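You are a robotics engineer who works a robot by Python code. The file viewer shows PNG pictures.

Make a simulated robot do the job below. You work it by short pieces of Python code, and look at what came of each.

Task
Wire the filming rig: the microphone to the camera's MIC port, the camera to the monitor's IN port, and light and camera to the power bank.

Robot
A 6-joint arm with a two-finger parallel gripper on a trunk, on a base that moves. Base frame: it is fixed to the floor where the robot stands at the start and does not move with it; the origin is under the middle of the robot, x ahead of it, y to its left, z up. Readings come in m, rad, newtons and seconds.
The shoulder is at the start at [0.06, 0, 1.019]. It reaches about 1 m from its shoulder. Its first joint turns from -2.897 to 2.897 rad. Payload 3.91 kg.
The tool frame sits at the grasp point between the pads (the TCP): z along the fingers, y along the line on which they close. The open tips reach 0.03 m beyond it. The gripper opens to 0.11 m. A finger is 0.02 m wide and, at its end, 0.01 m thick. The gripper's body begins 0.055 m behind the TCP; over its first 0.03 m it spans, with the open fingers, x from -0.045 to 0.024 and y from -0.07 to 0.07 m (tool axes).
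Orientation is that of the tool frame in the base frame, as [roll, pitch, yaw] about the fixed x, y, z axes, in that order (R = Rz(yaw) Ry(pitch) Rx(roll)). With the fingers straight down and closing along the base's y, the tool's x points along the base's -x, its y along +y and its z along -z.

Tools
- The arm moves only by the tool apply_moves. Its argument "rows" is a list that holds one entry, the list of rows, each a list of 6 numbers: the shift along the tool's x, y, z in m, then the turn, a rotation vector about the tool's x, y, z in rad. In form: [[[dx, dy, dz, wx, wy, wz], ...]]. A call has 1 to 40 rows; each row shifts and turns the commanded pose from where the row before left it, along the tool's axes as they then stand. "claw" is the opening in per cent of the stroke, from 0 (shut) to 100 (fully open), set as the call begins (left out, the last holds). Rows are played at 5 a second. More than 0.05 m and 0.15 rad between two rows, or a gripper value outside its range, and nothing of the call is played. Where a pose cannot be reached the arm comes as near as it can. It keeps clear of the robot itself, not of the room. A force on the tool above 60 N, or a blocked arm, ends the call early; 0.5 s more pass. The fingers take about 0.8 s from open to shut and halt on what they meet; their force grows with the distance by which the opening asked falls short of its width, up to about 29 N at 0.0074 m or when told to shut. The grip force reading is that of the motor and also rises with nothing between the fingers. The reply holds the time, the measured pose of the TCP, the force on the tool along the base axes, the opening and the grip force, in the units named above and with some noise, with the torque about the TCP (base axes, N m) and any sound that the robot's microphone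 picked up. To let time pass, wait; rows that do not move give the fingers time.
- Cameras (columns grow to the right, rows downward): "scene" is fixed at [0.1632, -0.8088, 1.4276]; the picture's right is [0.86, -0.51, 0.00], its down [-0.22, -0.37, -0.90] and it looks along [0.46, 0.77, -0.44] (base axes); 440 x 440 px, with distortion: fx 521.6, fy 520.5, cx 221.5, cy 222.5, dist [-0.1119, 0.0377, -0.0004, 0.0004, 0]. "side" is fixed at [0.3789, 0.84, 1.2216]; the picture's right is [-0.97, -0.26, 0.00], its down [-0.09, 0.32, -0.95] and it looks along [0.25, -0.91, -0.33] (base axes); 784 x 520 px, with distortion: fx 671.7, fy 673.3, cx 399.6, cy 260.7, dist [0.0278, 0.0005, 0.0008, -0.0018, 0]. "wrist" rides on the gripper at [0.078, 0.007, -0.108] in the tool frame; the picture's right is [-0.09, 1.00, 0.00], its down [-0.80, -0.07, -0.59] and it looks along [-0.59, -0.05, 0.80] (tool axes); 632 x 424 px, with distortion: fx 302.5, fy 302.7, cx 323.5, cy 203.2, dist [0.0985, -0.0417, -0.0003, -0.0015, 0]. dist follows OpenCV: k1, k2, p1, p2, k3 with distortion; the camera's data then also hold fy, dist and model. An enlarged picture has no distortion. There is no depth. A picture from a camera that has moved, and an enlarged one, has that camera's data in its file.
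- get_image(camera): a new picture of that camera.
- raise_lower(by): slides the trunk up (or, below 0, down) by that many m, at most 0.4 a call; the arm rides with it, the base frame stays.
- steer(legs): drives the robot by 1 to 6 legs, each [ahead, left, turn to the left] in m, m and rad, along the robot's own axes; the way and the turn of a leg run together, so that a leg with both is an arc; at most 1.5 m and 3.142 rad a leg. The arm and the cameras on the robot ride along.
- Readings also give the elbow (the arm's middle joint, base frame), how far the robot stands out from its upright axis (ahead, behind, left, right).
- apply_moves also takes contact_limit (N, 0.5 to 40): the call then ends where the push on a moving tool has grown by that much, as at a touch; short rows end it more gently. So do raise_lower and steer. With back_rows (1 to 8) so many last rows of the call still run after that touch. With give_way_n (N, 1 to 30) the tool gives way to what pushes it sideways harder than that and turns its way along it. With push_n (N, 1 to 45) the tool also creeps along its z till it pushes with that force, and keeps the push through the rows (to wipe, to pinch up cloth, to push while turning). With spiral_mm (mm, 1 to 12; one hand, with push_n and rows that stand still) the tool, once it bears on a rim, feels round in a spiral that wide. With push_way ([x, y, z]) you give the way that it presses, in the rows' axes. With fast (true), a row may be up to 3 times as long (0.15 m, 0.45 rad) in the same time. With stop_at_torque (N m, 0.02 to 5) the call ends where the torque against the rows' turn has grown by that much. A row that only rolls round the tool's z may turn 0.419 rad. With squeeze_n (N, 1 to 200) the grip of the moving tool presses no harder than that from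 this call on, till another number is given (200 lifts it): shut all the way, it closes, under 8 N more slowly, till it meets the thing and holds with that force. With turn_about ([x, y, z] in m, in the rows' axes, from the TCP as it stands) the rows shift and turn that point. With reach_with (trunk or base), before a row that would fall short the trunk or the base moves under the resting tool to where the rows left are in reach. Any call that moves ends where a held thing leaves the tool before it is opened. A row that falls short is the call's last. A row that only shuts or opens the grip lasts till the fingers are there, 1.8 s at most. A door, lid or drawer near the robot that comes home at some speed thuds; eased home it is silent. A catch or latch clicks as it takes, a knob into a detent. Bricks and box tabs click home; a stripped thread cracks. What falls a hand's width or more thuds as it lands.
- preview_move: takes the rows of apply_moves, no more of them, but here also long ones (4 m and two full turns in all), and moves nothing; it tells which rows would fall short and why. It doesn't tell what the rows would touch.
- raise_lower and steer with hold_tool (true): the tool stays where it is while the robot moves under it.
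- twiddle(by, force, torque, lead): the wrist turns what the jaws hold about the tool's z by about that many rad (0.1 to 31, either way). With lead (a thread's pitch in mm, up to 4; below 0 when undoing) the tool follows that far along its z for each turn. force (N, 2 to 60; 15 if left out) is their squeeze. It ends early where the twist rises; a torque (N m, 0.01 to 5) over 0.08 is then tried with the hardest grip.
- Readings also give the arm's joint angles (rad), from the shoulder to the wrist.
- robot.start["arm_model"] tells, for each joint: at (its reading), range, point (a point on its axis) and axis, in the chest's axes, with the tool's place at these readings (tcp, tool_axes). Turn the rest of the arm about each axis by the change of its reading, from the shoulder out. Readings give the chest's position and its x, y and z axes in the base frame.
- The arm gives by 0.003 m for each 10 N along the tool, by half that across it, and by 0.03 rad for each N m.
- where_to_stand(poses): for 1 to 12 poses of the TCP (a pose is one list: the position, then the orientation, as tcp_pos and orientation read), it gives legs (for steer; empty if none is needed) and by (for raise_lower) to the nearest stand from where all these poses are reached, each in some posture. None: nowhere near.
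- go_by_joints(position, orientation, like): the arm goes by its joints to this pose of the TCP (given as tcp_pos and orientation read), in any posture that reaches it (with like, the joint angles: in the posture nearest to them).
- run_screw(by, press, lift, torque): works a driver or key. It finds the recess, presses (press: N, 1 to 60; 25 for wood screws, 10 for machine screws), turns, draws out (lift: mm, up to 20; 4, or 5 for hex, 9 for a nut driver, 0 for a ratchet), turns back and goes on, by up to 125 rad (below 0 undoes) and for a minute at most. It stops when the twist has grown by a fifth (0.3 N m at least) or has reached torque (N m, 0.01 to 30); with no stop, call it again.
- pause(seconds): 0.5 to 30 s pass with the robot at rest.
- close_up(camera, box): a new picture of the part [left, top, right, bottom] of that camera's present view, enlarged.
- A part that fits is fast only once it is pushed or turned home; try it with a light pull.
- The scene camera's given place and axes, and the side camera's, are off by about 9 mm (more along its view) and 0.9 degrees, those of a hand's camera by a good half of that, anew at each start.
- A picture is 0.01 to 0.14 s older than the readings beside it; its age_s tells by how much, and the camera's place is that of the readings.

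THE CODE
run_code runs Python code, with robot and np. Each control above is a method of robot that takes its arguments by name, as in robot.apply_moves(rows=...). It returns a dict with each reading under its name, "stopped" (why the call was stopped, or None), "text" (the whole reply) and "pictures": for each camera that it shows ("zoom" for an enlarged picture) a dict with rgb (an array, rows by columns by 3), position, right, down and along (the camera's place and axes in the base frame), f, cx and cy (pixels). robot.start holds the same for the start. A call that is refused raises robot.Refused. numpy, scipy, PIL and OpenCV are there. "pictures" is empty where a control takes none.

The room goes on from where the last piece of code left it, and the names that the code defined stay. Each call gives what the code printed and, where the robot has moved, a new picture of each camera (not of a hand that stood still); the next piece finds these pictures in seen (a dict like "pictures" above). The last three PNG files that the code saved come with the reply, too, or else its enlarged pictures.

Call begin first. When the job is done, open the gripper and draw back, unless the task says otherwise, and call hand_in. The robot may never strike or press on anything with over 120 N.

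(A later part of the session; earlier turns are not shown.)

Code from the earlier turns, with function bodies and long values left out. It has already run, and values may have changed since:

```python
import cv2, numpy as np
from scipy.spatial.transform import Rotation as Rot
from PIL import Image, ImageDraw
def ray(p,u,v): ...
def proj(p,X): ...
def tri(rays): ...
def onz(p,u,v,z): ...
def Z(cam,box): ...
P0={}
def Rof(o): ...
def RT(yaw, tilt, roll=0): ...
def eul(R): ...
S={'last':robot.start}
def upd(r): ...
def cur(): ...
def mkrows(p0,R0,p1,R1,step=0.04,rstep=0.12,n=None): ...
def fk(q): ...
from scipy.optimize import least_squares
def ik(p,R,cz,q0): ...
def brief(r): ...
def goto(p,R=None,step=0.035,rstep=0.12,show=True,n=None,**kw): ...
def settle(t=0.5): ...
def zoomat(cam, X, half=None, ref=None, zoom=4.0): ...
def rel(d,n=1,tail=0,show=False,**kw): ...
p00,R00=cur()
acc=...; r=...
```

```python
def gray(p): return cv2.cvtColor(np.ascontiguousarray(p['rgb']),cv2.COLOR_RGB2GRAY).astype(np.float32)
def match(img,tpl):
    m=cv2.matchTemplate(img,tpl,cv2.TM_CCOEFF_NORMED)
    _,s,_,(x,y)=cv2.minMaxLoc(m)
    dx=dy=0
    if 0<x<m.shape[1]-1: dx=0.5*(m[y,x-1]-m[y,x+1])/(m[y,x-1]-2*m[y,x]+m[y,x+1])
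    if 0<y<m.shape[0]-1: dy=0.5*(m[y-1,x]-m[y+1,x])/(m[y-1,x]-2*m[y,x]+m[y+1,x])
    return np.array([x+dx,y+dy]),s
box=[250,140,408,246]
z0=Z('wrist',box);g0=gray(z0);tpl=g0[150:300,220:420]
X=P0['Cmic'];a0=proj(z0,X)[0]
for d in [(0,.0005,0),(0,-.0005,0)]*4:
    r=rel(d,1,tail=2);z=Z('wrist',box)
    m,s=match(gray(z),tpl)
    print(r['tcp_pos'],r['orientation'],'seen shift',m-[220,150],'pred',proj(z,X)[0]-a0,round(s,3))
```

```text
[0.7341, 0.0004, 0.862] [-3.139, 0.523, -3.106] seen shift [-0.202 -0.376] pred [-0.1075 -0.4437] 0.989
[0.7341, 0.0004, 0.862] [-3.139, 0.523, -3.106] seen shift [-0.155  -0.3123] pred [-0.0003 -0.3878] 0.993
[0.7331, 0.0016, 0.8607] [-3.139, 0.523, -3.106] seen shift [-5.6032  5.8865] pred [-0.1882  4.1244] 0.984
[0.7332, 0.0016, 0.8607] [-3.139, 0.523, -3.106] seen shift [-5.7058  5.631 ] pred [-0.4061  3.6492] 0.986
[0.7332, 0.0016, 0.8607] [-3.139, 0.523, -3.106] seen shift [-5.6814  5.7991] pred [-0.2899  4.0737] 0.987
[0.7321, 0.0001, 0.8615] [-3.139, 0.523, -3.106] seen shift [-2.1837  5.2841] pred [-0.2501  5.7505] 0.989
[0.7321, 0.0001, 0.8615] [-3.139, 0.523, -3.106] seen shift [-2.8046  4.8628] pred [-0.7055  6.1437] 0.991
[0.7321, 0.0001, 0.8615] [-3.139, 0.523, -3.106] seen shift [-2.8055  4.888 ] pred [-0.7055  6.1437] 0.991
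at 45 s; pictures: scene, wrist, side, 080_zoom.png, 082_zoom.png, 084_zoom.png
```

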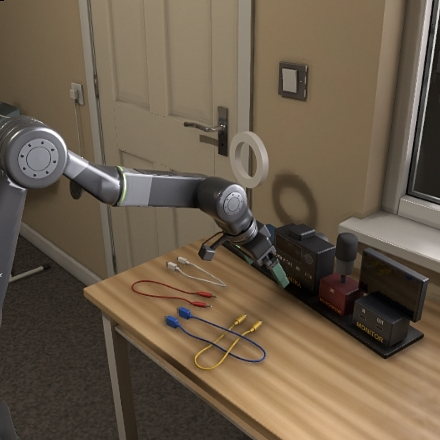

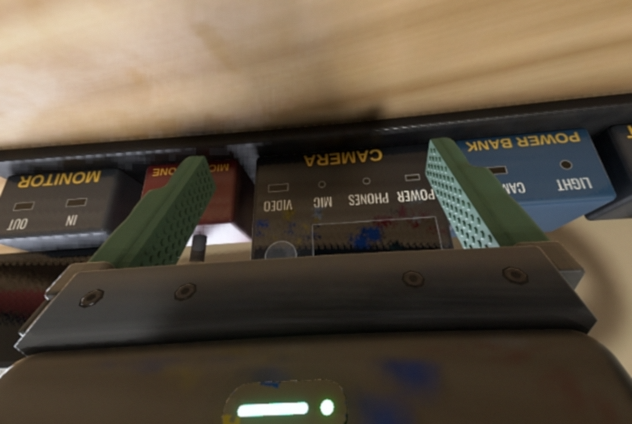

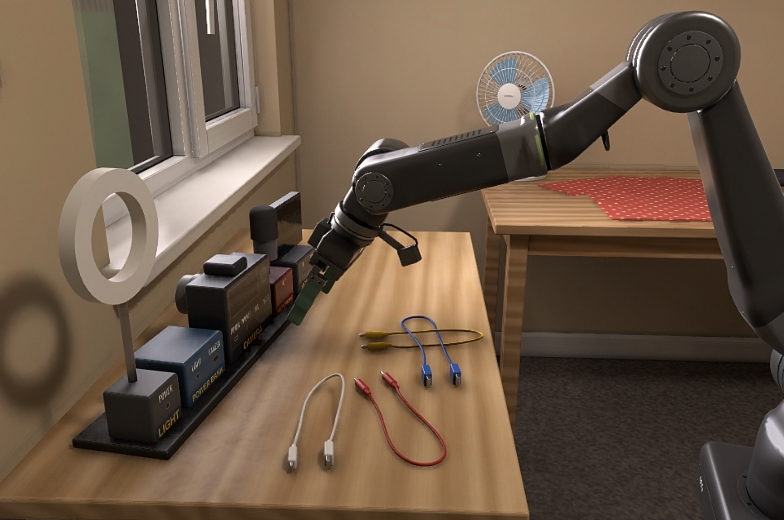

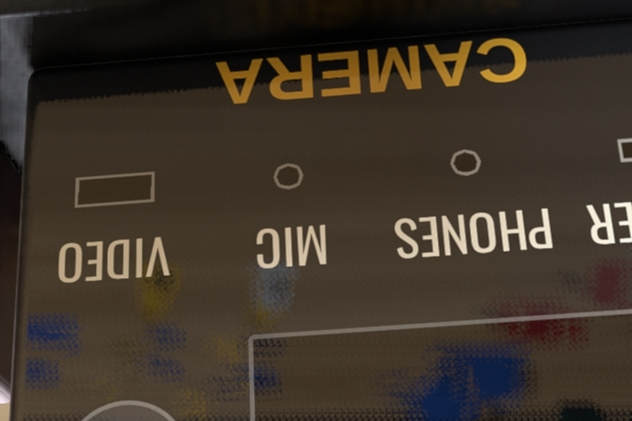

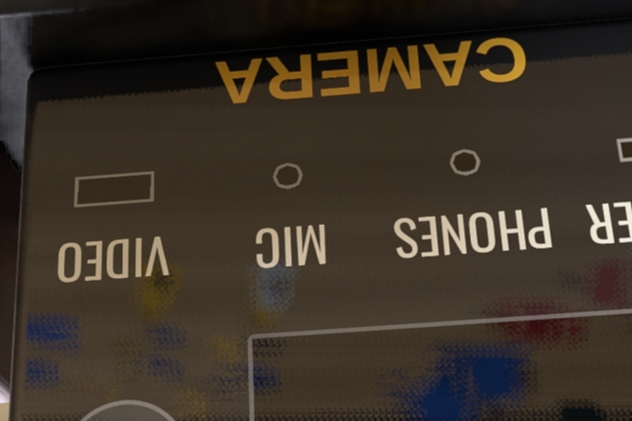

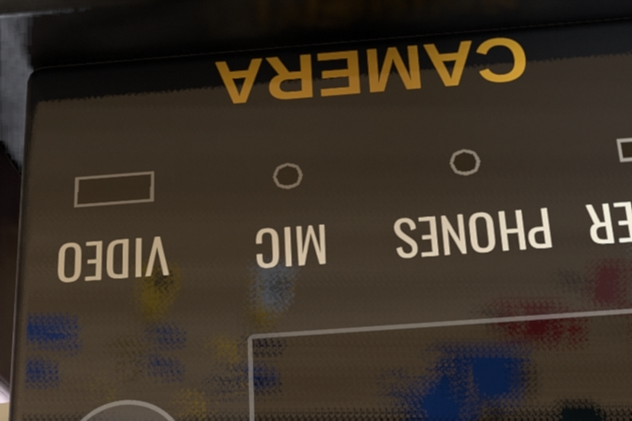

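```python
def campose(p): return np.array(p['position']),np.stack([p['right'],p['down'],p['along']],1)
z0=Z('wrist',box);g0=gray(z0);tpl=g0[150:300,220:420];a0=proj(z0,X)[0]
for d in [(0,.0005,0)]*5+[(0,0,-.0005)]*5:
    r=rel(d,1,tail=2);z=Z('wrist',box)
    m,s=match(gray(z),tpl)
    p,R=cur();c,C=campose(z)
    print(r['tcp_pos'],r['orientation'],'seen',(m-[220,150]).round(1),'pred',(proj(z,X)[0]-a0).round(1),R.T@(c-p),z['along'],r['joint angles'])
```

```text
[0.7334, 0.0, 0.8615] [-3.139, 0.523, -3.106] seen [-3.1 -0.4] pred [-8.7  0.1] [ 0.0786  0.0084 -0.1096] [ 0.9172 -0.017  -0.398 ] [-0.11, 0.681, 0.0, 1.175, -0.052, 0.761, 0.101]
[0.7334, 0.0, 0.8615] [-3.139, 0.523, -3.106] seen [-3.1 -0.5] pred [-8.7  0.1] [ 0.0786  0.0084 -0.1096] [ 0.9173 -0.017  -0.398 ] [-0.11, 0.679, 0.0, 1.175, -0.052, 0.761, 0.101]
[0.7327, 0.0025, 0.8618] [-3.139, 0.523, -3.106] seen [-6.4 -0.9] pred [-8.3 -4.5] [ 0.078   0.0058 -0.1097] [ 0.9178 -0.0169 -0.3967] [-0.112, 0.679, 0.0, 1.175, -0.052, 0.761, 0.101]
[0.7319, 0.0025, 0.8621] [-3.139, 0.523, -3.106] seen [-9.7 -1.6] pred [-17.1   1.2] [ 0.0782  0.0078 -0.1086] [ 0.9176 -0.0174 -0.3971] [-0.112, 0.679, 0.0, 1.175, -0.054, 0.761, 0.103]
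[0.7319, 0.0025, 0.8621] [-3.139, 0.523, -3.106] seen [-9.7 -1.6] pred [-17.    1.1] [ 0.0782  0.0078 -0.1086] [ 0.9176 -0.0174 -0.3971] [-0.112, 0.679, 0.0, 1.175, -0.054, 0.761, 0.103]
[0.732, 0.0029, 0.8612] [-3.139, 0.523, -3.106] seen [-12.6   3. ] pred [-13.8  -1.6] [ 0.0765  0.0065 -0.1085] [ 0.9173 -0.0176 -0.3977] [-0.113, 0.681, 0.0, 1.176, -0.054, 0.759, 0.105]
[0.733, 0.001, 0.8599] [-3.139, 0.523, -3.106] seen [-8.8  6.2] pred [-18.1   2. ] [ 0.0778  0.0095 -0.1104] [ 0.9176 -0.0175 -0.3972] [-0.112, 0.682, 0.0, 1.176, -0.054, 0.757, 0.103]
[0.733, 0.001, 0.86] [-3.139, 0.523, -3.106] seen [-8.7  5.8] pred [-18.    1.7] [ 0.0779  0.0095 -0.1105] [ 0.9176 -0.0175 -0.3971] [-0.112, 0.682, 0.0, 1.176, -0.054, 0.757, 0.103]
[0.733, 0.001, 0.86] [-3.139, 0.523, -3.106] seen [-8.7  5.9] pred [-18.    1.7] [ 0.0779  0.0095 -0.1105] [ 0.9176 -0.0175 -0.3972] [-0.112, 0.682, 0.0, 1.176, -0.054, 0.757, 0.103]
[0.7333, 0.0028, 0.8599] [-3.139, 0.523, -3.106] seen [-9.3  8.4] pred [-17.3   9.6] [ 0.0787  0.0078 -0.1087] [ 0.9175 -0.0186 -0.3973] [-0.112, 0.684, 0.0, 1.173, -0.054, 0.757, 0.103]
at 52 s; pictures: scene, wrist, side, 102_zoom.png, 104_zoom.png, 106_zoom.png
```

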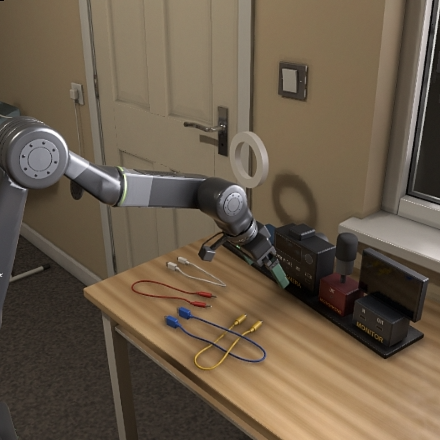

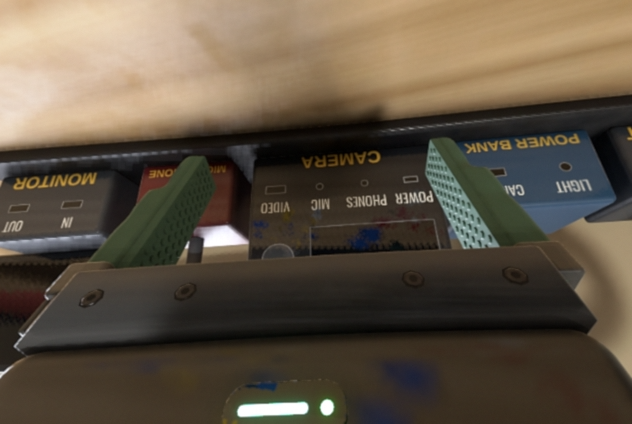

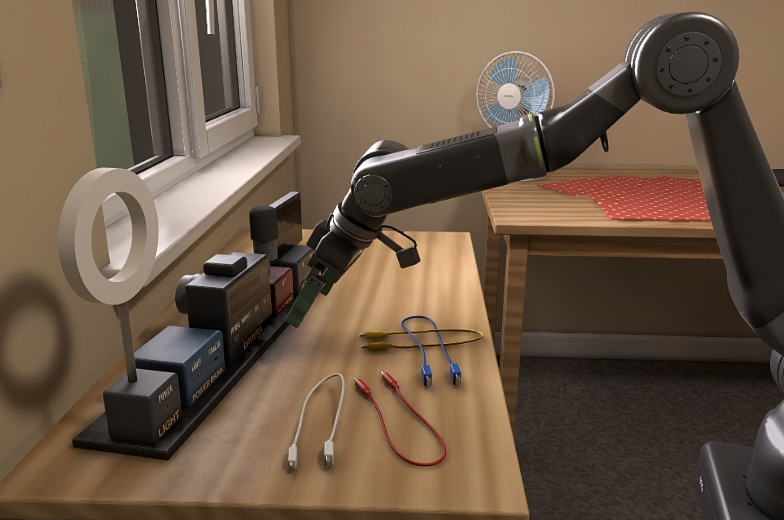

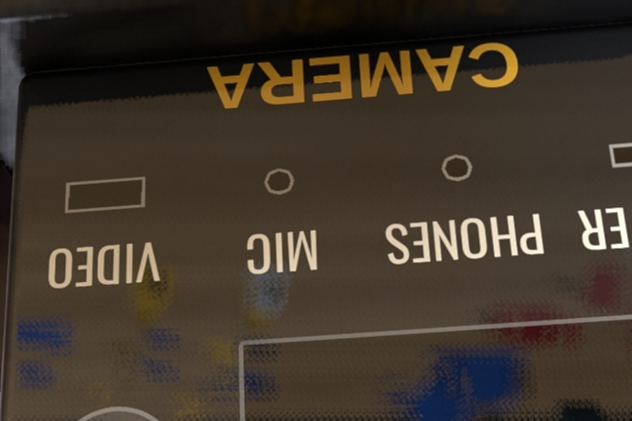

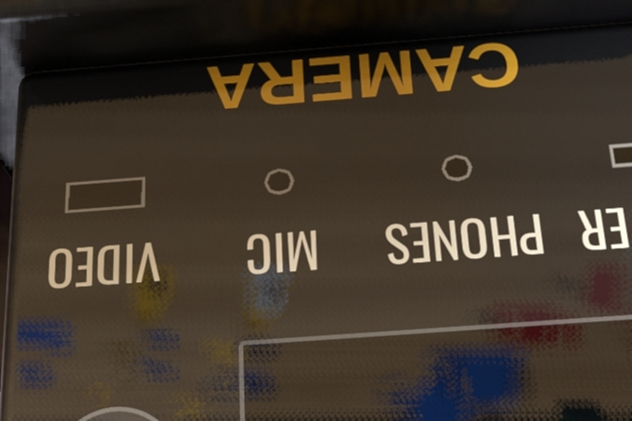

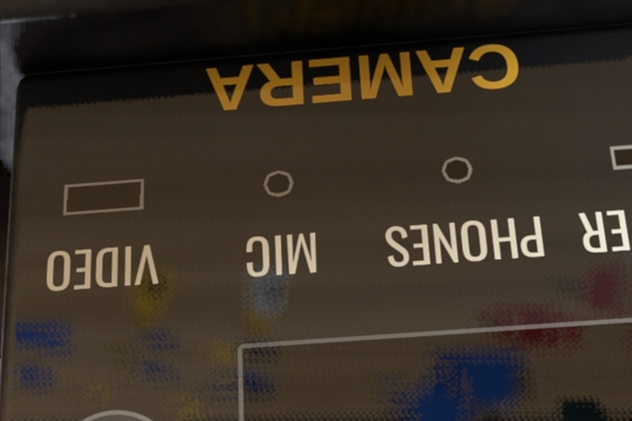

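```python
import time
def meas(r=None):
    r=r or S['last'];return np.array(r['tcp_pos']),Rof(r['orientation'])
S['p'],S['R']=np.array([0.7326,0.0025,0.8598]),RT(2,30)
def cur(): return S['p'].copy(),S['R'].copy()
def blend(g):
    p,R=meas();e=p-S['p'];w=Rot.from_matrix(R@S['R'].T).as_rotvec()
    S['e']=(e,w);S['p']=S['p']+g*e;S['R']=Rot.from_rotvec(g*w).as_matrix()@S['R']
def play(rows,g=0.25,show=True,**kw):
    r=upd(robot.apply_moves(rows=[rows],**kw))
    p,R=cur()
    for w in rows:
        p=p+R@np.array(w[:3]);R=R@Rot.from_rotvec(w[3:]).as_matrix()
    S['p'],S['R']=p,R
    special=r['stopped'] or 'push_n' in kw or 'give_way_n' in kw
    blend(1. if special else g)
    if not special and (np.linalg.norm(S['e'][0])>0.005 or np.linalg.norm(S['e'][1])>0.03) and g>0:
        e=S['e'];blend(1.);S['e']=e
    if show: print('t',r['clock'],'p',S['p'],'err',(S['e'][0]*1000).round(1),(S['e'][1]*1000).round(0),'F',r.get('mean force',r['ft_force']),'w',r['width'],'g',r['finger_force'],'stop',r['stopped'])
    return r
def goto(p,R=None,step=0.025,rstep=0.08,n=None,tail=2,**kw):
    p0,R0=cur()
    if R is None: R=R0
    rows=mkrows(p0,R0,np.array(p,float),R,step,rstep,n)
    while len(rows)+tail>40:
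        k2={k:v for k,v in kw.items()}
        r=play(rows[:30],**k2);rows=rows[30:]
        if r['stopped']: return r
    return play(rows+[[0.]*6]*tail,**kw)
def rel(d,**kw): return goto(cur()[0]+np.array(d,float),**kw)
PORTS=['Lpow','PBl','PBc','Cpow','Cph','Cmic','Cvid','Mic','Min','Mout']
views=[]
def survey():
    ref=robot.get_image(camera='wrist')['pictures']['wrist']
    v={'cmd':cur(),'meas':meas(),'ref':ref,'z':{},'q':S['last']['joint angles']}
    for k in PORTS:
        if (P0[k]-ref['position'])@ref['along']<0.05: continue
        u,w=proj(ref,P0[k])[0]
        if 25<u<607 and 20<w<255: v['z'][k]=zoomat('wrist',P0[k],ref=ref,zoom=4.5)
    views.append(v);print('  view',len(views)-1,list(v['z']))
t0=time.time()
for p,y,t,ro in [((0.76,0.0,0.83),2,30,0),((0.76,-0.10,0.84),2,30,0),((0.76,-0.22,0.83),2,30,0),((0.74,-0.16,0.87),30,25,0),((0.73,-0.05,0.88),-25,35,0)]:
    goto(p,RT(y,t,ro));survey()
print(time.time()-t0)
```

```text
t 53.3 p [0.7599 0.0002 0.8297] err [-0.4  1.  -1.3] [-2.  1. -1.] F [0.79, 0.08, 0.25] w 0.11 g 0.1 stop None
  view 0 ['PBl', 'PBc', 'Cpow', 'Cph', 'Cmic', 'Cvid', 'Mic']
t 54.8 p [ 0.7597 -0.1001  0.8403] err [-1.3 -0.3  1.1] [-1.  1.  0.] F [0.0, -0.49, 0.06] w 0.11 g 0.1 stop None
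  view 1 ['Cpow', 'Cph', 'Cmic', 'Cvid', 'Mic', 'Min', 'Mout']
t 56.5 p [ 0.7595 -0.2199  0.8297] err [-1.9  0.5 -1.3] [-1.  1.  0.] F [-0.05, 0.06, -0.01] w 0.11 g 0.0 stop None
  view 2 ['Lpow', 'Cvid', 'Mic', 'Min', 'Mout']
t 58.5 p [ 0.7402 -0.1599  0.87  ] err [ 0.7  0.3 -0. ] [5. 1. 5.] F [-0.12, -0.04, 0.45] w 0.11 g 0.0 stop None
  view 3 ['Lpow', 'PBl', 'PBc', 'Cpow', 'Cph', 'Cmic', 'Cvid', 'Mic', 'Min', 'Mout']
t 61.8 p [ 0.7304 -0.0496  0.88  ] err [1.7 1.8 0.1] [ 4.  0. -2.] F [-0.08, -0.38, -0.3] w 0.11 g 0.0 stop None
  view 4 ['Cpow', 'Cph', 'Cmic', 'Cvid', 'Mic', 'Min', 'Mout']
54.10957169532776
at 62 s; pictures: scene, wrist, side, 151_zoom.png, 152_zoom.png, 153_zoom.png
```

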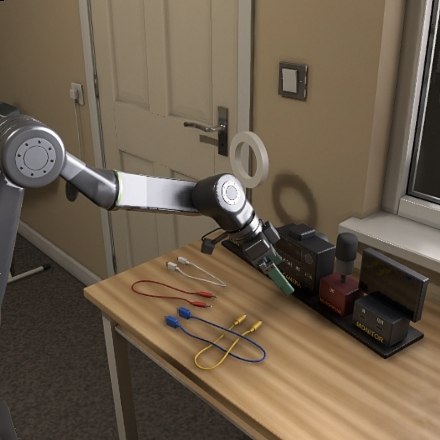

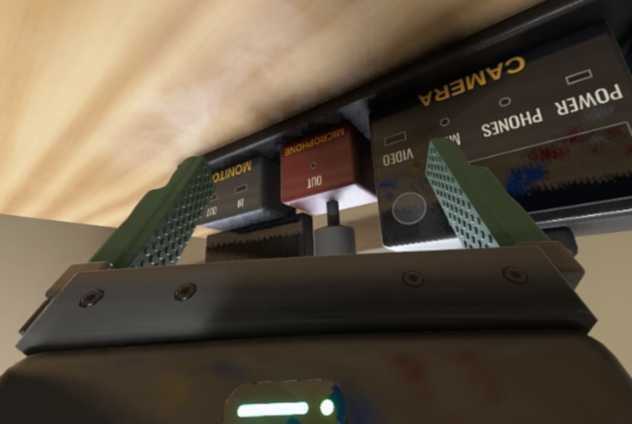

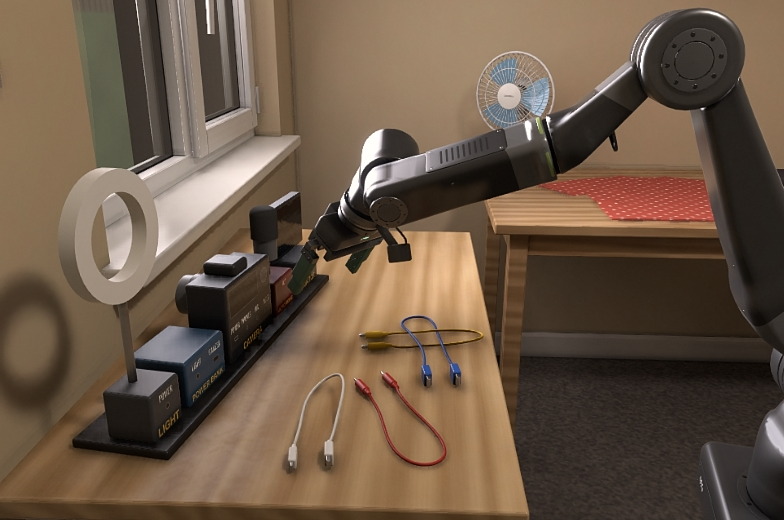

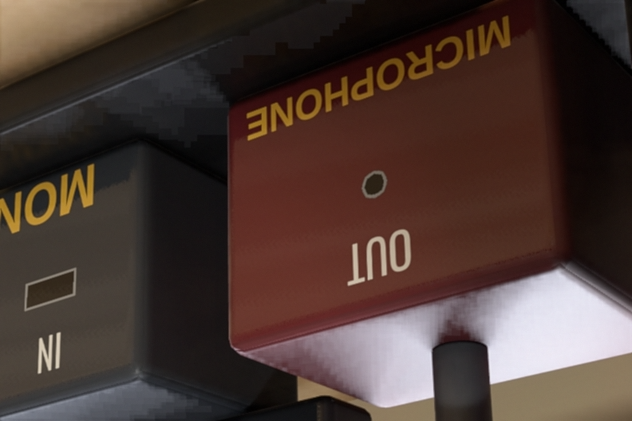

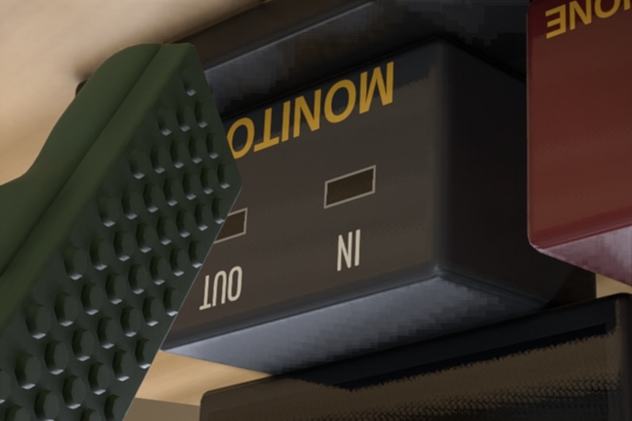

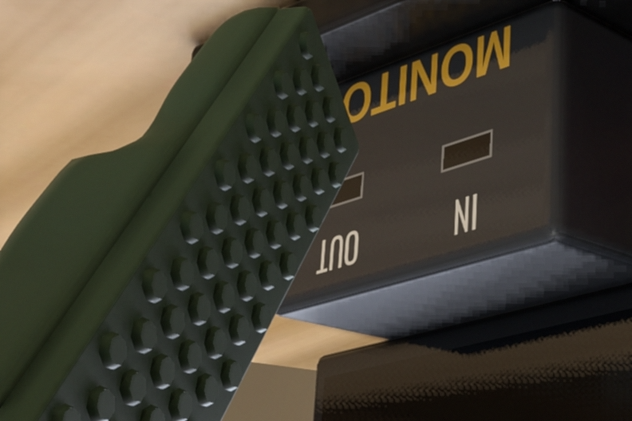

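```python
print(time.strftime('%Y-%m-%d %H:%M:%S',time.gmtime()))
for p,y,t,ro in [((0.73,0.02,0.90),2,15,0),((0.72,0.06,0.86),5,40,20),((0.76,0.11,0.83),2,30,0),((0.76,0.22,0.83),2,30,0),((0.73,0.17,0.87),-25,30,-15),((0.72,0.12,0.88),30,25,-10)]:
    goto(p,RT(y,t,ro));survey()
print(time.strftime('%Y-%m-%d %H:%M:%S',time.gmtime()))
```

```text
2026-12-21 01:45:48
t 63.9 p [0.7305 0.0202 0.9002] err [2.  0.7 0.6] [ 4.  2. -2.] F [-0.19, 0.22, 0.09] w 0.11 g 0.1 stop None
  view 5 ['Lpow', 'PBl', 'PBc', 'Cpow', 'Cph', 'Cmic', 'Cvid', 'Mic', 'Min']
t 65.8 p [0.7202 0.0591 0.8603] err [ 0.7 -3.7  1. ] [ 1. -4. -2.] F [-0.14, 0.47, -0.16] w 0.11 g 0.0 stop None
  view 6 ['Lpow', 'PBl', 'PBc', 'Cpow', 'Cph', 'Cmic', 'Cvid']
t 67.5 p [0.7597 0.1102 0.8298] err [-1.1  0.9 -1. ] [-5.  1. -3.] F [0.27, 0.02, 0.31] w 0.11 g 0.0 stop None
  view 7 ['Lpow', 'PBl', 'PBc', 'Cpow', 'Cph', 'Cmic', 'Cvid']
t 69.2 p [0.7601 0.2201 0.8295] err [ 0.2  0.3 -2.1] [ 1. -0.  4.] F [0.18, 0.28, -0.16] w 0.11 g 0.0 stop None
  view 8 ['Lpow', 'PBl', 'PBc', 'Cpow']
t 71.1 p [0.7301 0.17   0.87  ] err [ 0.2 -0.1  0.1] [ 2. -2.  1.] F [-0.26, -0.56, 0.66] w 0.11 g 0.0 stop None
  view 9 ['Lpow', 'PBl', 'PBc', 'Cpow', 'Cph', 'Cmic', 'Cvid', 'Mic', 'Min', 'Mout']
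t 74.0 p [0.7192 0.1202 0.8803] err [-3.   0.7  1.1] [ 5.  2. -0.] F [-0.14, 0.04, -0.05] w 0.11 g 0.0 stop None
  view 10 ['Lpow', 'PBl', 'PBc', 'Cpow', 'Cph', 'Cmic', 'Cvid', 'Min']
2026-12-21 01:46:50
at 74 s; pictures: scene, wrist, side, 209_zoom.png, 210_zoom.png, 211_zoom.png
```

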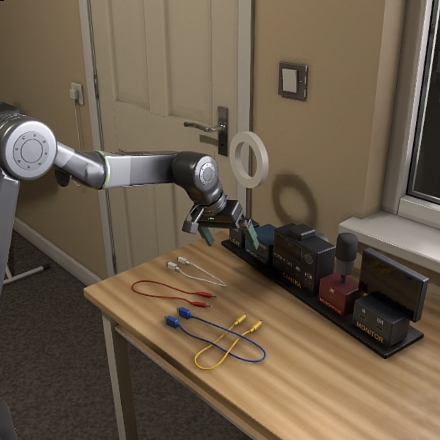

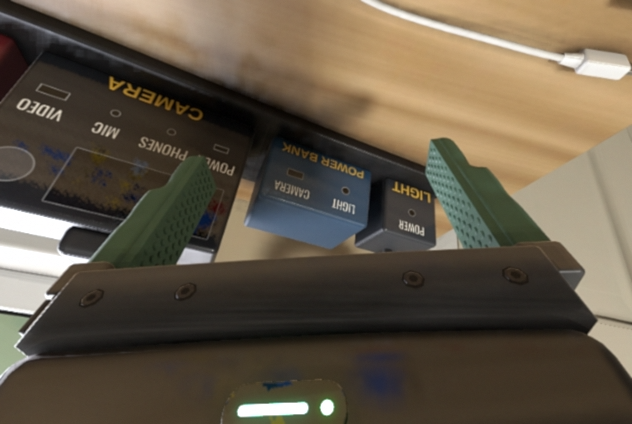

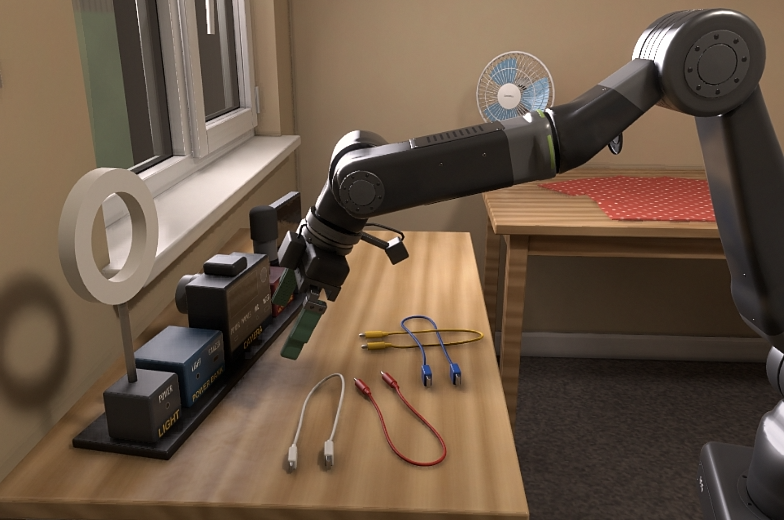

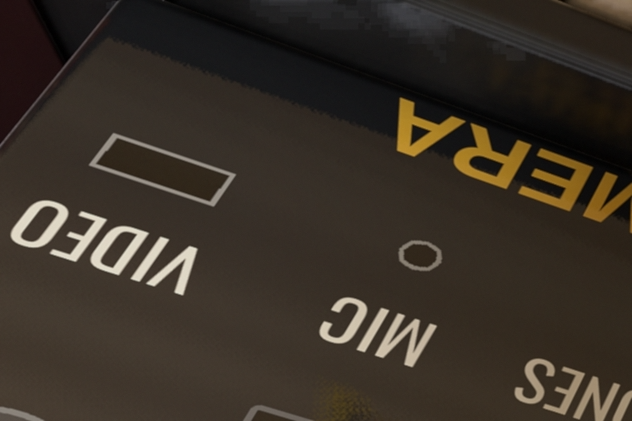

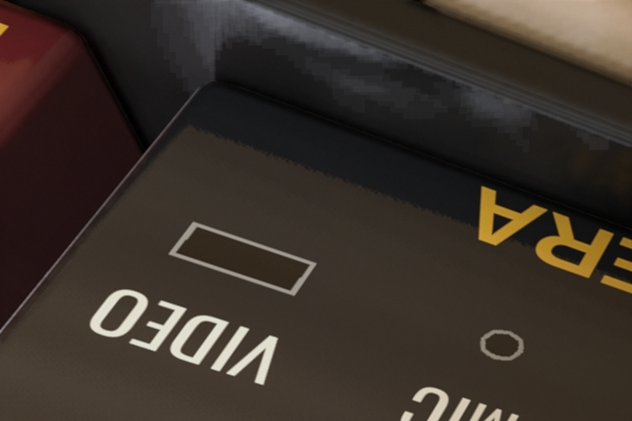

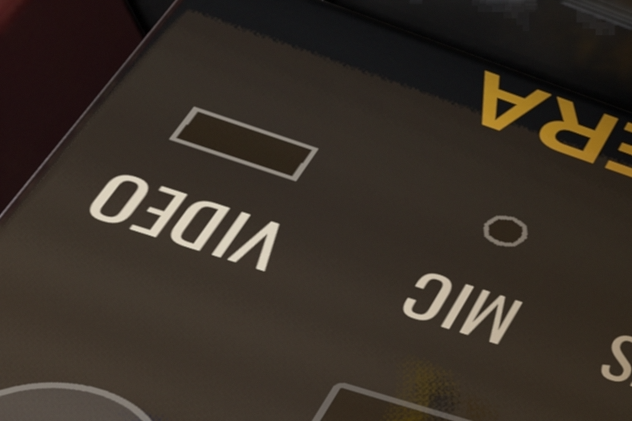

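```python
RES=0.0001
def rect(z,C,yaw=0.042,hw=0.025,up=0.03,dn=0.02,col=False):
    ex=np.array([np.sin(yaw),-np.cos(yaw),0]);ez=np.array([0,0,-1.])
    us=np.arange(-hw,hw+1e-9,RES);vs=np.arange(-up,dn+1e-9,RES)
    Hs=[]
    cs=np.array([[0,0],[len(us)-1,0],[len(us)-1,len(vs)-1],[0,len(vs)-1]],np.float32)
    Xs=np.array([C+ex*us[int(a)]+ez*vs[int(b)] for a,b in cs])
    H=cv2.getPerspectiveTransform(cs,proj(z,Xs).astype(np.float32))
    im=cv2.warpPerspective(np.ascontiguousarray(z['rgb']),H,(len(us),len(vs)),flags=cv2.WARP_INVERSE_MAP|cv2.INTER_CUBIC)
    return im,H
refv={'Lpow':8,'PBl':7,'PBc':7,'Cpow':0,'Cph':0,'Cmic':0,'Cvid':10,'Mic':1,'Min':2,'Mout':2}
refv['Cvid']=1;refv['Cpow']=5
tiles=[]
for k in PORTS:
    im,H=rect(views[refv[k]]['z'][k],P0[k]);tiles.append(cv2.resize(im,(300,300),interpolation=cv2.INTER_AREA))
Image.fromarray(np.vstack([np.hstack(tiles[:5]),np.hstack(tiles[5:])])).save('rect.png')
```

```text
at 74 s; pictures: rect.png
```

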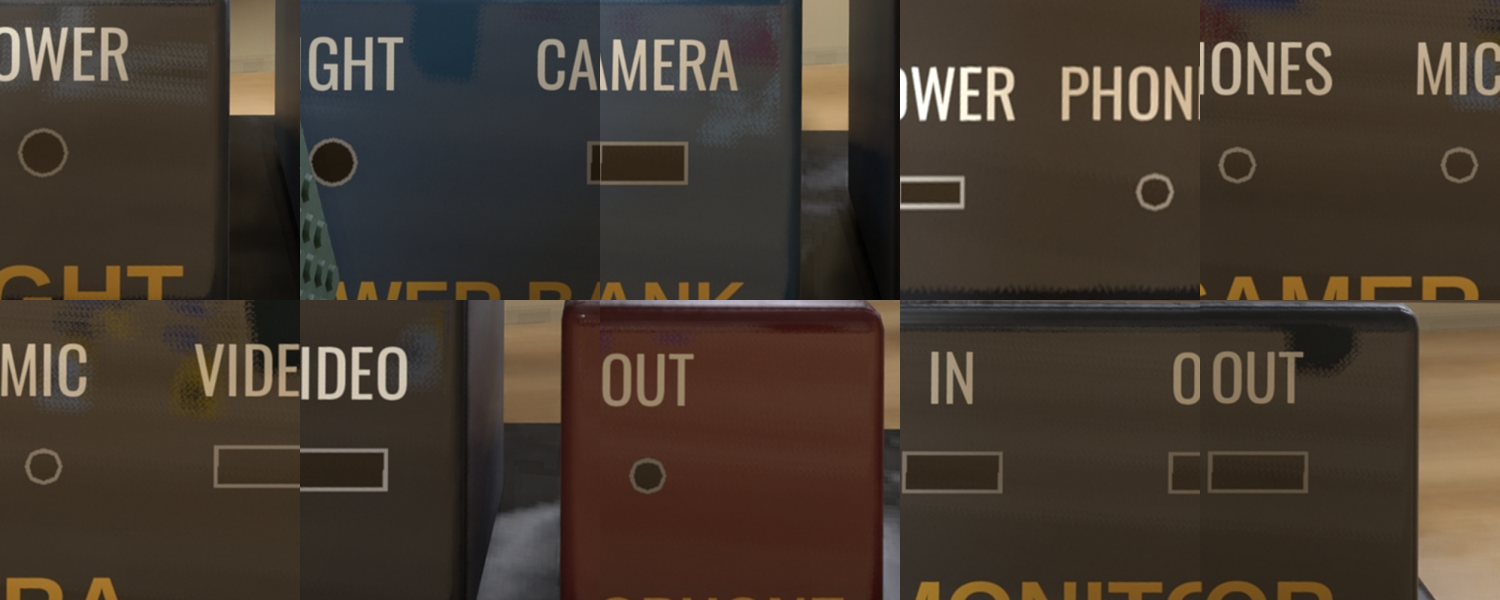

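```python
def hp(im):
    g=cv2.cvtColor(im,cv2.COLOR_RGB2GRAY).astype(np.float32)
    g=np.log(g+10)
    return cv2.GaussianBlur(g,(0,0),1.2)-cv2.GaussianBlur(g,(0,0),8)
P1={k:P0[k]+np.array([-0.0008,0.018,0.003]) for k in PORTS}
half={'Lpow':(52,52),'PBl':(50,50),'PBc':(100,52),'Cpow':(85,45),'Cph':(45,45),'Cmic':(45,45),'Cvid':(100,52),'Mic':(45,45),'Min':(100,52),'Mout':(100,52)}
refv['Cpow']=7;refv['PBl']=8
TPL={};tiles=[]
for k in PORTS:
    z=views[refv[k]]['z'][k]
    im,H=rect(z,P1[k]);g=hp(im)
    a,b=half[k];a+=25;b+=25
    c=np.array([250.,300.])
    for it in range(3):
        t=cv2.getRectSubPix(g,(2*a+1,2*b+1),tuple(c))[::-1,::-1].copy()
        big=cv2.getRectSubPix(g,(2*a+161,2*b+101),tuple(c))
        m,s=match(big,t);c=c+(m-[80,50])/2
        if it==0:a-=25;b-=25
    TPL[k]=cv2.getRectSubPix(g,(261,281),(c[0],c[1]-80)) # centre at (130,220)
    im=im.copy();cv2.drawMarker(im,(int(round(c[0])),int(round(c[1]))),(0,255,0),0,20,1)
    print(k,c,round(s,2));tiles.append(cv2.resize(im,(300,300),interpolation=cv2.INTER_AREA))
Image.fromarray(np.vstack([np.hstack(tiles[:5]),np.hstack(tiles[5:])])).save('rect.png')
```

```text
Lpow [251.6571 284.3538] 1.0
PBl [275.924  294.8368] 1.0
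PBc [251.0707 301.9242] 0.98
Cpow [265.8719 308.4008] 0.99
Cph [242.2215 305.1897] 0.98
Cmic [252.5539 307.5126] 0.98
Cvid [240.6618 313.0972] 1.0
Mic [259.4988 323.1588] 0.98
Min [267.0686 317.3203] 0.98
Mout [276.4849 316.9461] 0.98
at 74 s; pictures: rect.png
```

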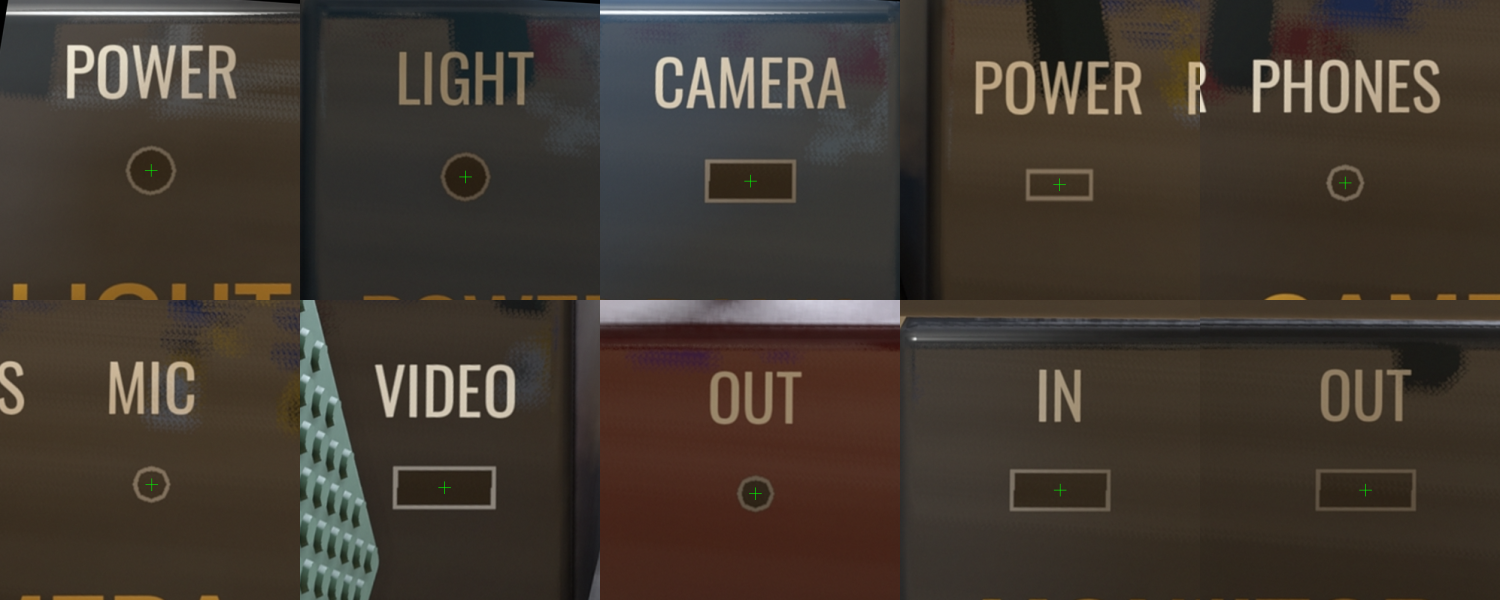

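```python
def findport(z,k,C):
    im,H=rect(z,C,hw=0.03,up=0.035,dn=0.02);g=hp(im)
    m,s=match(g,TPL[k]);c=m+[130,220]
    # refine on the port outline only
    a,b=half[k];t=TPL[k][220-b:220+b+1,130-a:130+a+1]
    big=cv2.getRectSubPix(g,(2*a+21,2*b+21),(float(c[0]),float(c[1])))
    m2,s2=match(big,t);c=c+m2-10
    uv=cv2.perspectiveTransform(np.array([[c]],float),H)[0,0]
    return uv,s,s2
def nrm(z,uv): return np.array([(uv[0]-z['cx'])/z['f'],(uv[1]-z['cy'])/z['f']])
obs=[]
for i,v in enumerate(views):
    o=[]
    for k,z in v['z'].items():
        if np.linalg.norm(P1[k]-z['position'])>0.42: continue
        uv,s,s2=findport(z,k,P1[k]);o.append((k,round(s,2),round(s2,2)))
        if s>0.6 and s2>0.75: obs.append((i,k,nrm(z,uv)))
    print(i,o)
# nominal mount
ts=[];Rs=[]
for v in views:
    c,C=campose(v['ref']);p,R=v['meas'];ts.append(R.T@(c-p));Rs.append(R.T@C)
tn=np.mean(ts,0);Rn=Rot.from_matrix(Rs).mean().as_matrix();print(tn,np.std(ts,0),Rn, np.std([Rot.from_matrix(Rn.T@a).as_rotvec() for a in Rs],0))
tn=np.array([0.078,0.007,-0.108])
def unpack(x):
    return tn+x[:3],Rn@Rot.from_rotvec(x[3:6]).as_matrix(),{k:P1[k]+x[6+3*j:9+3*j] for j,k in enumerate(PORTS)},x[36:].reshape(-1,6)
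def res(x):
    t,Rc,P,dv=unpack(x);out=[x[:3]/0.005,x[3:6]/0.01];cams=[]
    for v,d in zip(views,dv):
        p=v['cmd'][0]+d[:3];R=Rot.from_rotvec(d[3:]).as_matrix()@v['cmd'][1]
        cams.append((p+R@t,R@Rc));c,C=campose(v['ref'])
        out+=[(p-v['meas'][0])/0.0009,Rot.from_matrix(R@v['meas'][1].T).as_rotvec()/0.003,(p+R@tn-c)/0.0009,Rot.from_matrix(R@Rn@C.T).as_rotvec()/0.002]
    for i,k,xy in obs:
        c,C=cams[i];a=C.T@(P[k]-c);out.append((a[:2]/a[2]-xy)/0.0004)
    return np.concatenate(out)
sol=least_squares(res,np.zeros(36+6*len(views)),loss='soft_l1',x_scale=0.001)
tc,Rc,P2,dv=unpack(sol.x)
cov=np.linalg.inv(sol.jac.T@sol.jac);sd=np.sqrt(np.diag(cov))
print('mount',tc,sol.x[:6],sd[:6])
for j,k in enumerate(PORTS):print(k,P2[k],sd[6+3*j:9+3*j])
print((dv*1000).round(1));print(sol.fun[-2*len(obs):].round(1))
```

```text
0 [('PBl', 0.64, 0.98), ('PBc', 0.83, 0.99), ('Cpow', 0.87, 0.92), ('Cph', 1.0, 1.0), ('Cmic', 0.99, 1.0), ('Cvid', 0.93, 0.98), ('Mic', 0.15, 0.1)]
1 [('Cpow', 0.9, 0.98), ('Cph', 0.89, 0.98), ('Cmic', 0.2, 0.11), ('Cvid', 1.0, 1.0), ('Mic', 0.99, 1.0), ('Min', 0.12, 0.07), ('Mout', 0.58, 0.87)]
2 [('Cvid', 0.95, 0.99), ('Mic', 0.21, 0.1), ('Min', 1.0, 1.0), ('Mout', 0.99, 1.0)]
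3 [('PBc', 0.07, 0.13), ('Cpow', 0.14, 0.07), ('Cph', 0.4, 0.19), ('Cmic', 0.9, 0.96), ('Cvid', 0.95, 0.97), ('Mic', 0.97, 0.98), ('Min', 0.23, 0.27), ('Mout', 0.96, 0.98)]
4 [('Cpow', 0.78, 0.98), ('Cph', 0.96, 0.99), ('Cmic', 0.63, 0.98), ('Cvid', 0.97, 0.99), ('Mic', 0.97, 0.99), ('Min', 0.89, 0.96), ('Mout', 0.76, 0.54)]
5 [('Lpow', 0.64, 0.97), ('PBl', 0.81, 0.96), ('PBc', 0.15, 0.07), ('Cpow', 0.89, 0.96), ('Cph', 0.95, 0.98), ('Cmic', 0.94, 0.98), ('Cvid', 0.93, 0.98), ('Mic', 0.13, 0.12), ('Min', 0.86, 0.96)]
6 [('Lpow', 0.92, 0.95), ('PBl', 0.88, 0.98), ('PBc', 0.96, 0.98), ('Cpow', 0.93, 0.99), ('Cph', 0.96, 0.98), ('Cmic', 0.96, 0.99), ('Cvid', 0.44, 0.04)]
7 [('Lpow', 0.92, 0.98), ('PBl', 0.79, 0.92), ('PBc', 1.0, 1.0), ('Cpow', 1.0, 1.0), ('Cph', 0.96, 0.99), ('Cmic', 0.12, 0.19), ('Cvid', 0.7, 0.97)]
8 [('Lpow', 0.99, 1.0), ('PBl', 1.0, 1.0), ('PBc', 0.48, 0.04), ('Cpow', 0.88, 0.98)]
9 [('Lpow', 0.96, 0.99), ('PBl', 0.83, 0.99), ('PBc', 0.94, 0.98), ('Cpow', 0.91, 0.97), ('Cph', 0.92, 0.95), ('Cmic', 0.88, 0.93), ('Cvid', 0.87, 0.94)]
10 [('Lpow', 0.93, 0.95), ('PBl', 0.93, 0.97), ('PBc', 0.97, 0.96), ('Cpow', 0.8, 0.99), ('Cph', 0.95, 0.98), ('Cmic', 0.97, 0.99), ('Cvid', 0.9, 0.94), ('Min', 0.0, 0.0)]
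[ 0.0778  0.0069 -0.1082] [0.0011 0.0009 0.0007] [[-0.0877 -0.8    -0.5935]
 [ 0.9962 -0.071  -0.0514]
 [-0.001  -0.5958  0.8032]] [0.0015 0.0019 0.0008]
mount [ 0.0791  0.0108 -0.1071] [ 0.0011  0.0038  0.0009 -0.004  -0.0025 -0.0054] [0.0011 0.0009 0.0014 0.0019 0.0022 0.0018]
Lpow [0.8163 0.2542 0.8038] [0.0011 0.0009 0.0015]
PBl [0.8202 0.1833 0.8038] [0.001  0.0009 0.0014]
PBc [0.8228 0.1353 0.8039] [0.0009 0.0009 0.0014]
Cpow [0.8263 0.0735 0.8038] [0.0008 0.0009 0.0014]
Cph [0.8282 0.0375 0.8038] [0.0008 0.0009 0.0014]
Cmic [0.8302 0.0016 0.8038] [0.0008 0.0009 0.0015]
Cvid [ 0.8322 -0.0343  0.8038] [0.0008 0.0009 0.0015]
Mic [ 0.8364 -0.1103  0.8037] [0.0009 0.0009 0.0015]
Min [ 0.8414 -0.2012  0.8037] [0.0011 0.0009 0.0016]
Mout [ 0.8439 -0.2452  0.8036] [0.0019 0.001  0.0018]
[[-0.1  0.8 -0.3  0.1 -0.7  1. ]
 [-1.4  0.5  1.4  1.  -1.5  0.9]
 [-1.1  0.8 -1.2  0.9 -0.7  1.6]
 [ 1.2  0.  -0.1  2.3  2.   3.6]
 [ 0.9  0.  -0.2  2.9 -0.2  0.6]
 [ 0.8 -0.5  0.8  1.5  0.6 -1.9]
 [-0.2 -1.8  1.  -0.  -2.1 -3.1]
 [-0.3  1.1 -0.9 -3.8  1.8 -3. ]
 [ 0.2  0.4 -1.   1.3  0.5  3.3]
 [ 0.1  0.1  0.8  0.8 -0.1 -1.7]
 [-1.   0.3  0.6  2.3  1.7 -0.6]]
[ 0.2  0.  -0.2  0.1 -0.1  0.  -0.2  0.   0.  -0.   0.2 -0.1 -0.  -0.   0.1  0.  -0.   0.1  0.  -0.   0.  -0.   0.  -0.1  0.1 -0.  -0.   0.   0.1  0.  -0.
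 -0.  -0.  -0.  -0.  -0.  -0.  -0.  -0.  -0.1 -0.2  0.2 -0.   0.1  0.2 -0.1  0.  -0.1 -0.1  0.2 -0.1 -0.   0.  -0.   0.2 -0.   0.1  0.  -0.2  0.1 -0.2  0.1
  0.  -0.1  0.3 -0.2  0.2 -0.1 -0.  -0.  -0.3  0.2  0.1 -0.1 -0.1  0.  -0.1  0.  -0.   0.1  0.  -0.   0.1 -0.  -0.   0.1  0.1 -0.1 -0.1 -0.1  0.   0.1 -0.
 -0.1 -0.  -0.   0.2 -0.  -0.  -0.  -0.   0.1 -0.  -0.  -0.  -0.1 -0.3 -0.1  0.1  0.1  0.   0.   0.1  0.1  0.1  0.1 -0.1 -0.1]
at 74 s; pictures: none, as the robot has not moved
```

```python
RY=np.degrees(np.arctan2(P2['Mout'][0]-P2['Lpow'][0],P2['Lpow'][1]-P2['Mout'][1]));print(RY)
NIN=np.array([np.cos(np.radians(RY)),np.sin(np.radians(RY)),0])
def camof(p,R):
    C=R@Rc
    return {'position':p+R@tc,'right':C[:,0],'down':C[:,1],'along':C[:,2]}
WK={k:robot.start['pictures']['wrist'][k] for k in('f','fy','cx','cy','dist')}
def best(z):
    # tool pose: tracked pose blended with the picture's own reading
    p,R=cur();c,C=campose(z);R2=C@Rn.T;pm,Rm=meas()
    R3=Rot.from_matrix([R,Rm,R2,R2]).mean().as_matrix()
    return (p+pm+(c-R3@tn))/3,R3
def calz(z):
    z=dict(z);p,R=best(z);z['tcp']=(p,R);z.update(camof(p,R));return z
def Wfull(): return calz(robot.get_image(camera='wrist')['pictures']['wrist'])
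def Wz(X,zoom=4.):
    ref=dict(WK);ref.update(camof(*cur()));ref['rgb']=np.zeros((424,632,3),np.uint8)
    return calz(zoomat('wrist',np.array(X,float),ref=ref,zoom=zoom))
def grid(z,name,step=50,scale=2,marks=()):
    im=Image.fromarray(z['rgb']).resize((z['rgb'].shape[1]*scale,z['rgb'].shape[0]*scale),Image.BICUBIC);d=ImageDraw.Draw(im)
    for u in range(0,z['rgb'].shape[1],step):
        for v in range(0,z['rgb'].shape[0],step):
            x,y=(u+.5)*scale-.5,(v+.5)*scale-.5
            d.line([x-3,y,x+3,y],fill=(0,255,255));d.line([x,y-3,x,y+3],fill=(0,255,255))
            if u%100==0 and v%100==0: d.text((x+3,y+2),f'{u},{v}',fill=(0,255,255))
    for X in marks:
        X=np.atleast_2d(X);uv=(proj(z,X)+.5)*scale-.5
        if len(X)==1:
            x,y=uv[0];d.ellipse([x-3,y-3,x+3,y+3],outline=(0,255,0))
        else: d.line([tuple(a) for a in uv],fill=(0,255,0))
    im.save(name)
goto((0.64,0.07,0.86),RT(0,0))
ra=Wz((0.635,0.07,0.757),3.5);fa=Wfull()
goto((0.66,0.02,0.85),RT(-55,10))
rb=Wz((0.635,0.07,0.757),3.5);fb=Wfull()
grid(ra,'a.png');grid(rb,'b.png')
```

```text
3.1601595855134046
t 76.5 p [0.6399 0.0698 0.8601] err [-0.4 -1.   0.6] [-2.  2.  4.] F [0.02, -0.6, 0.21] w 0.11 g 0.0 stop None
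t 79.6 p [0.6605 0.0197 0.85  ] err [ 2.1 -1.3 -0.1] [-4.  4. -4.] F [0.01, -0.07, 0.04] w 0.11 g 0.1 stop None
at 80 s; pictures: scene, wrist, side, a.png, b.png
```

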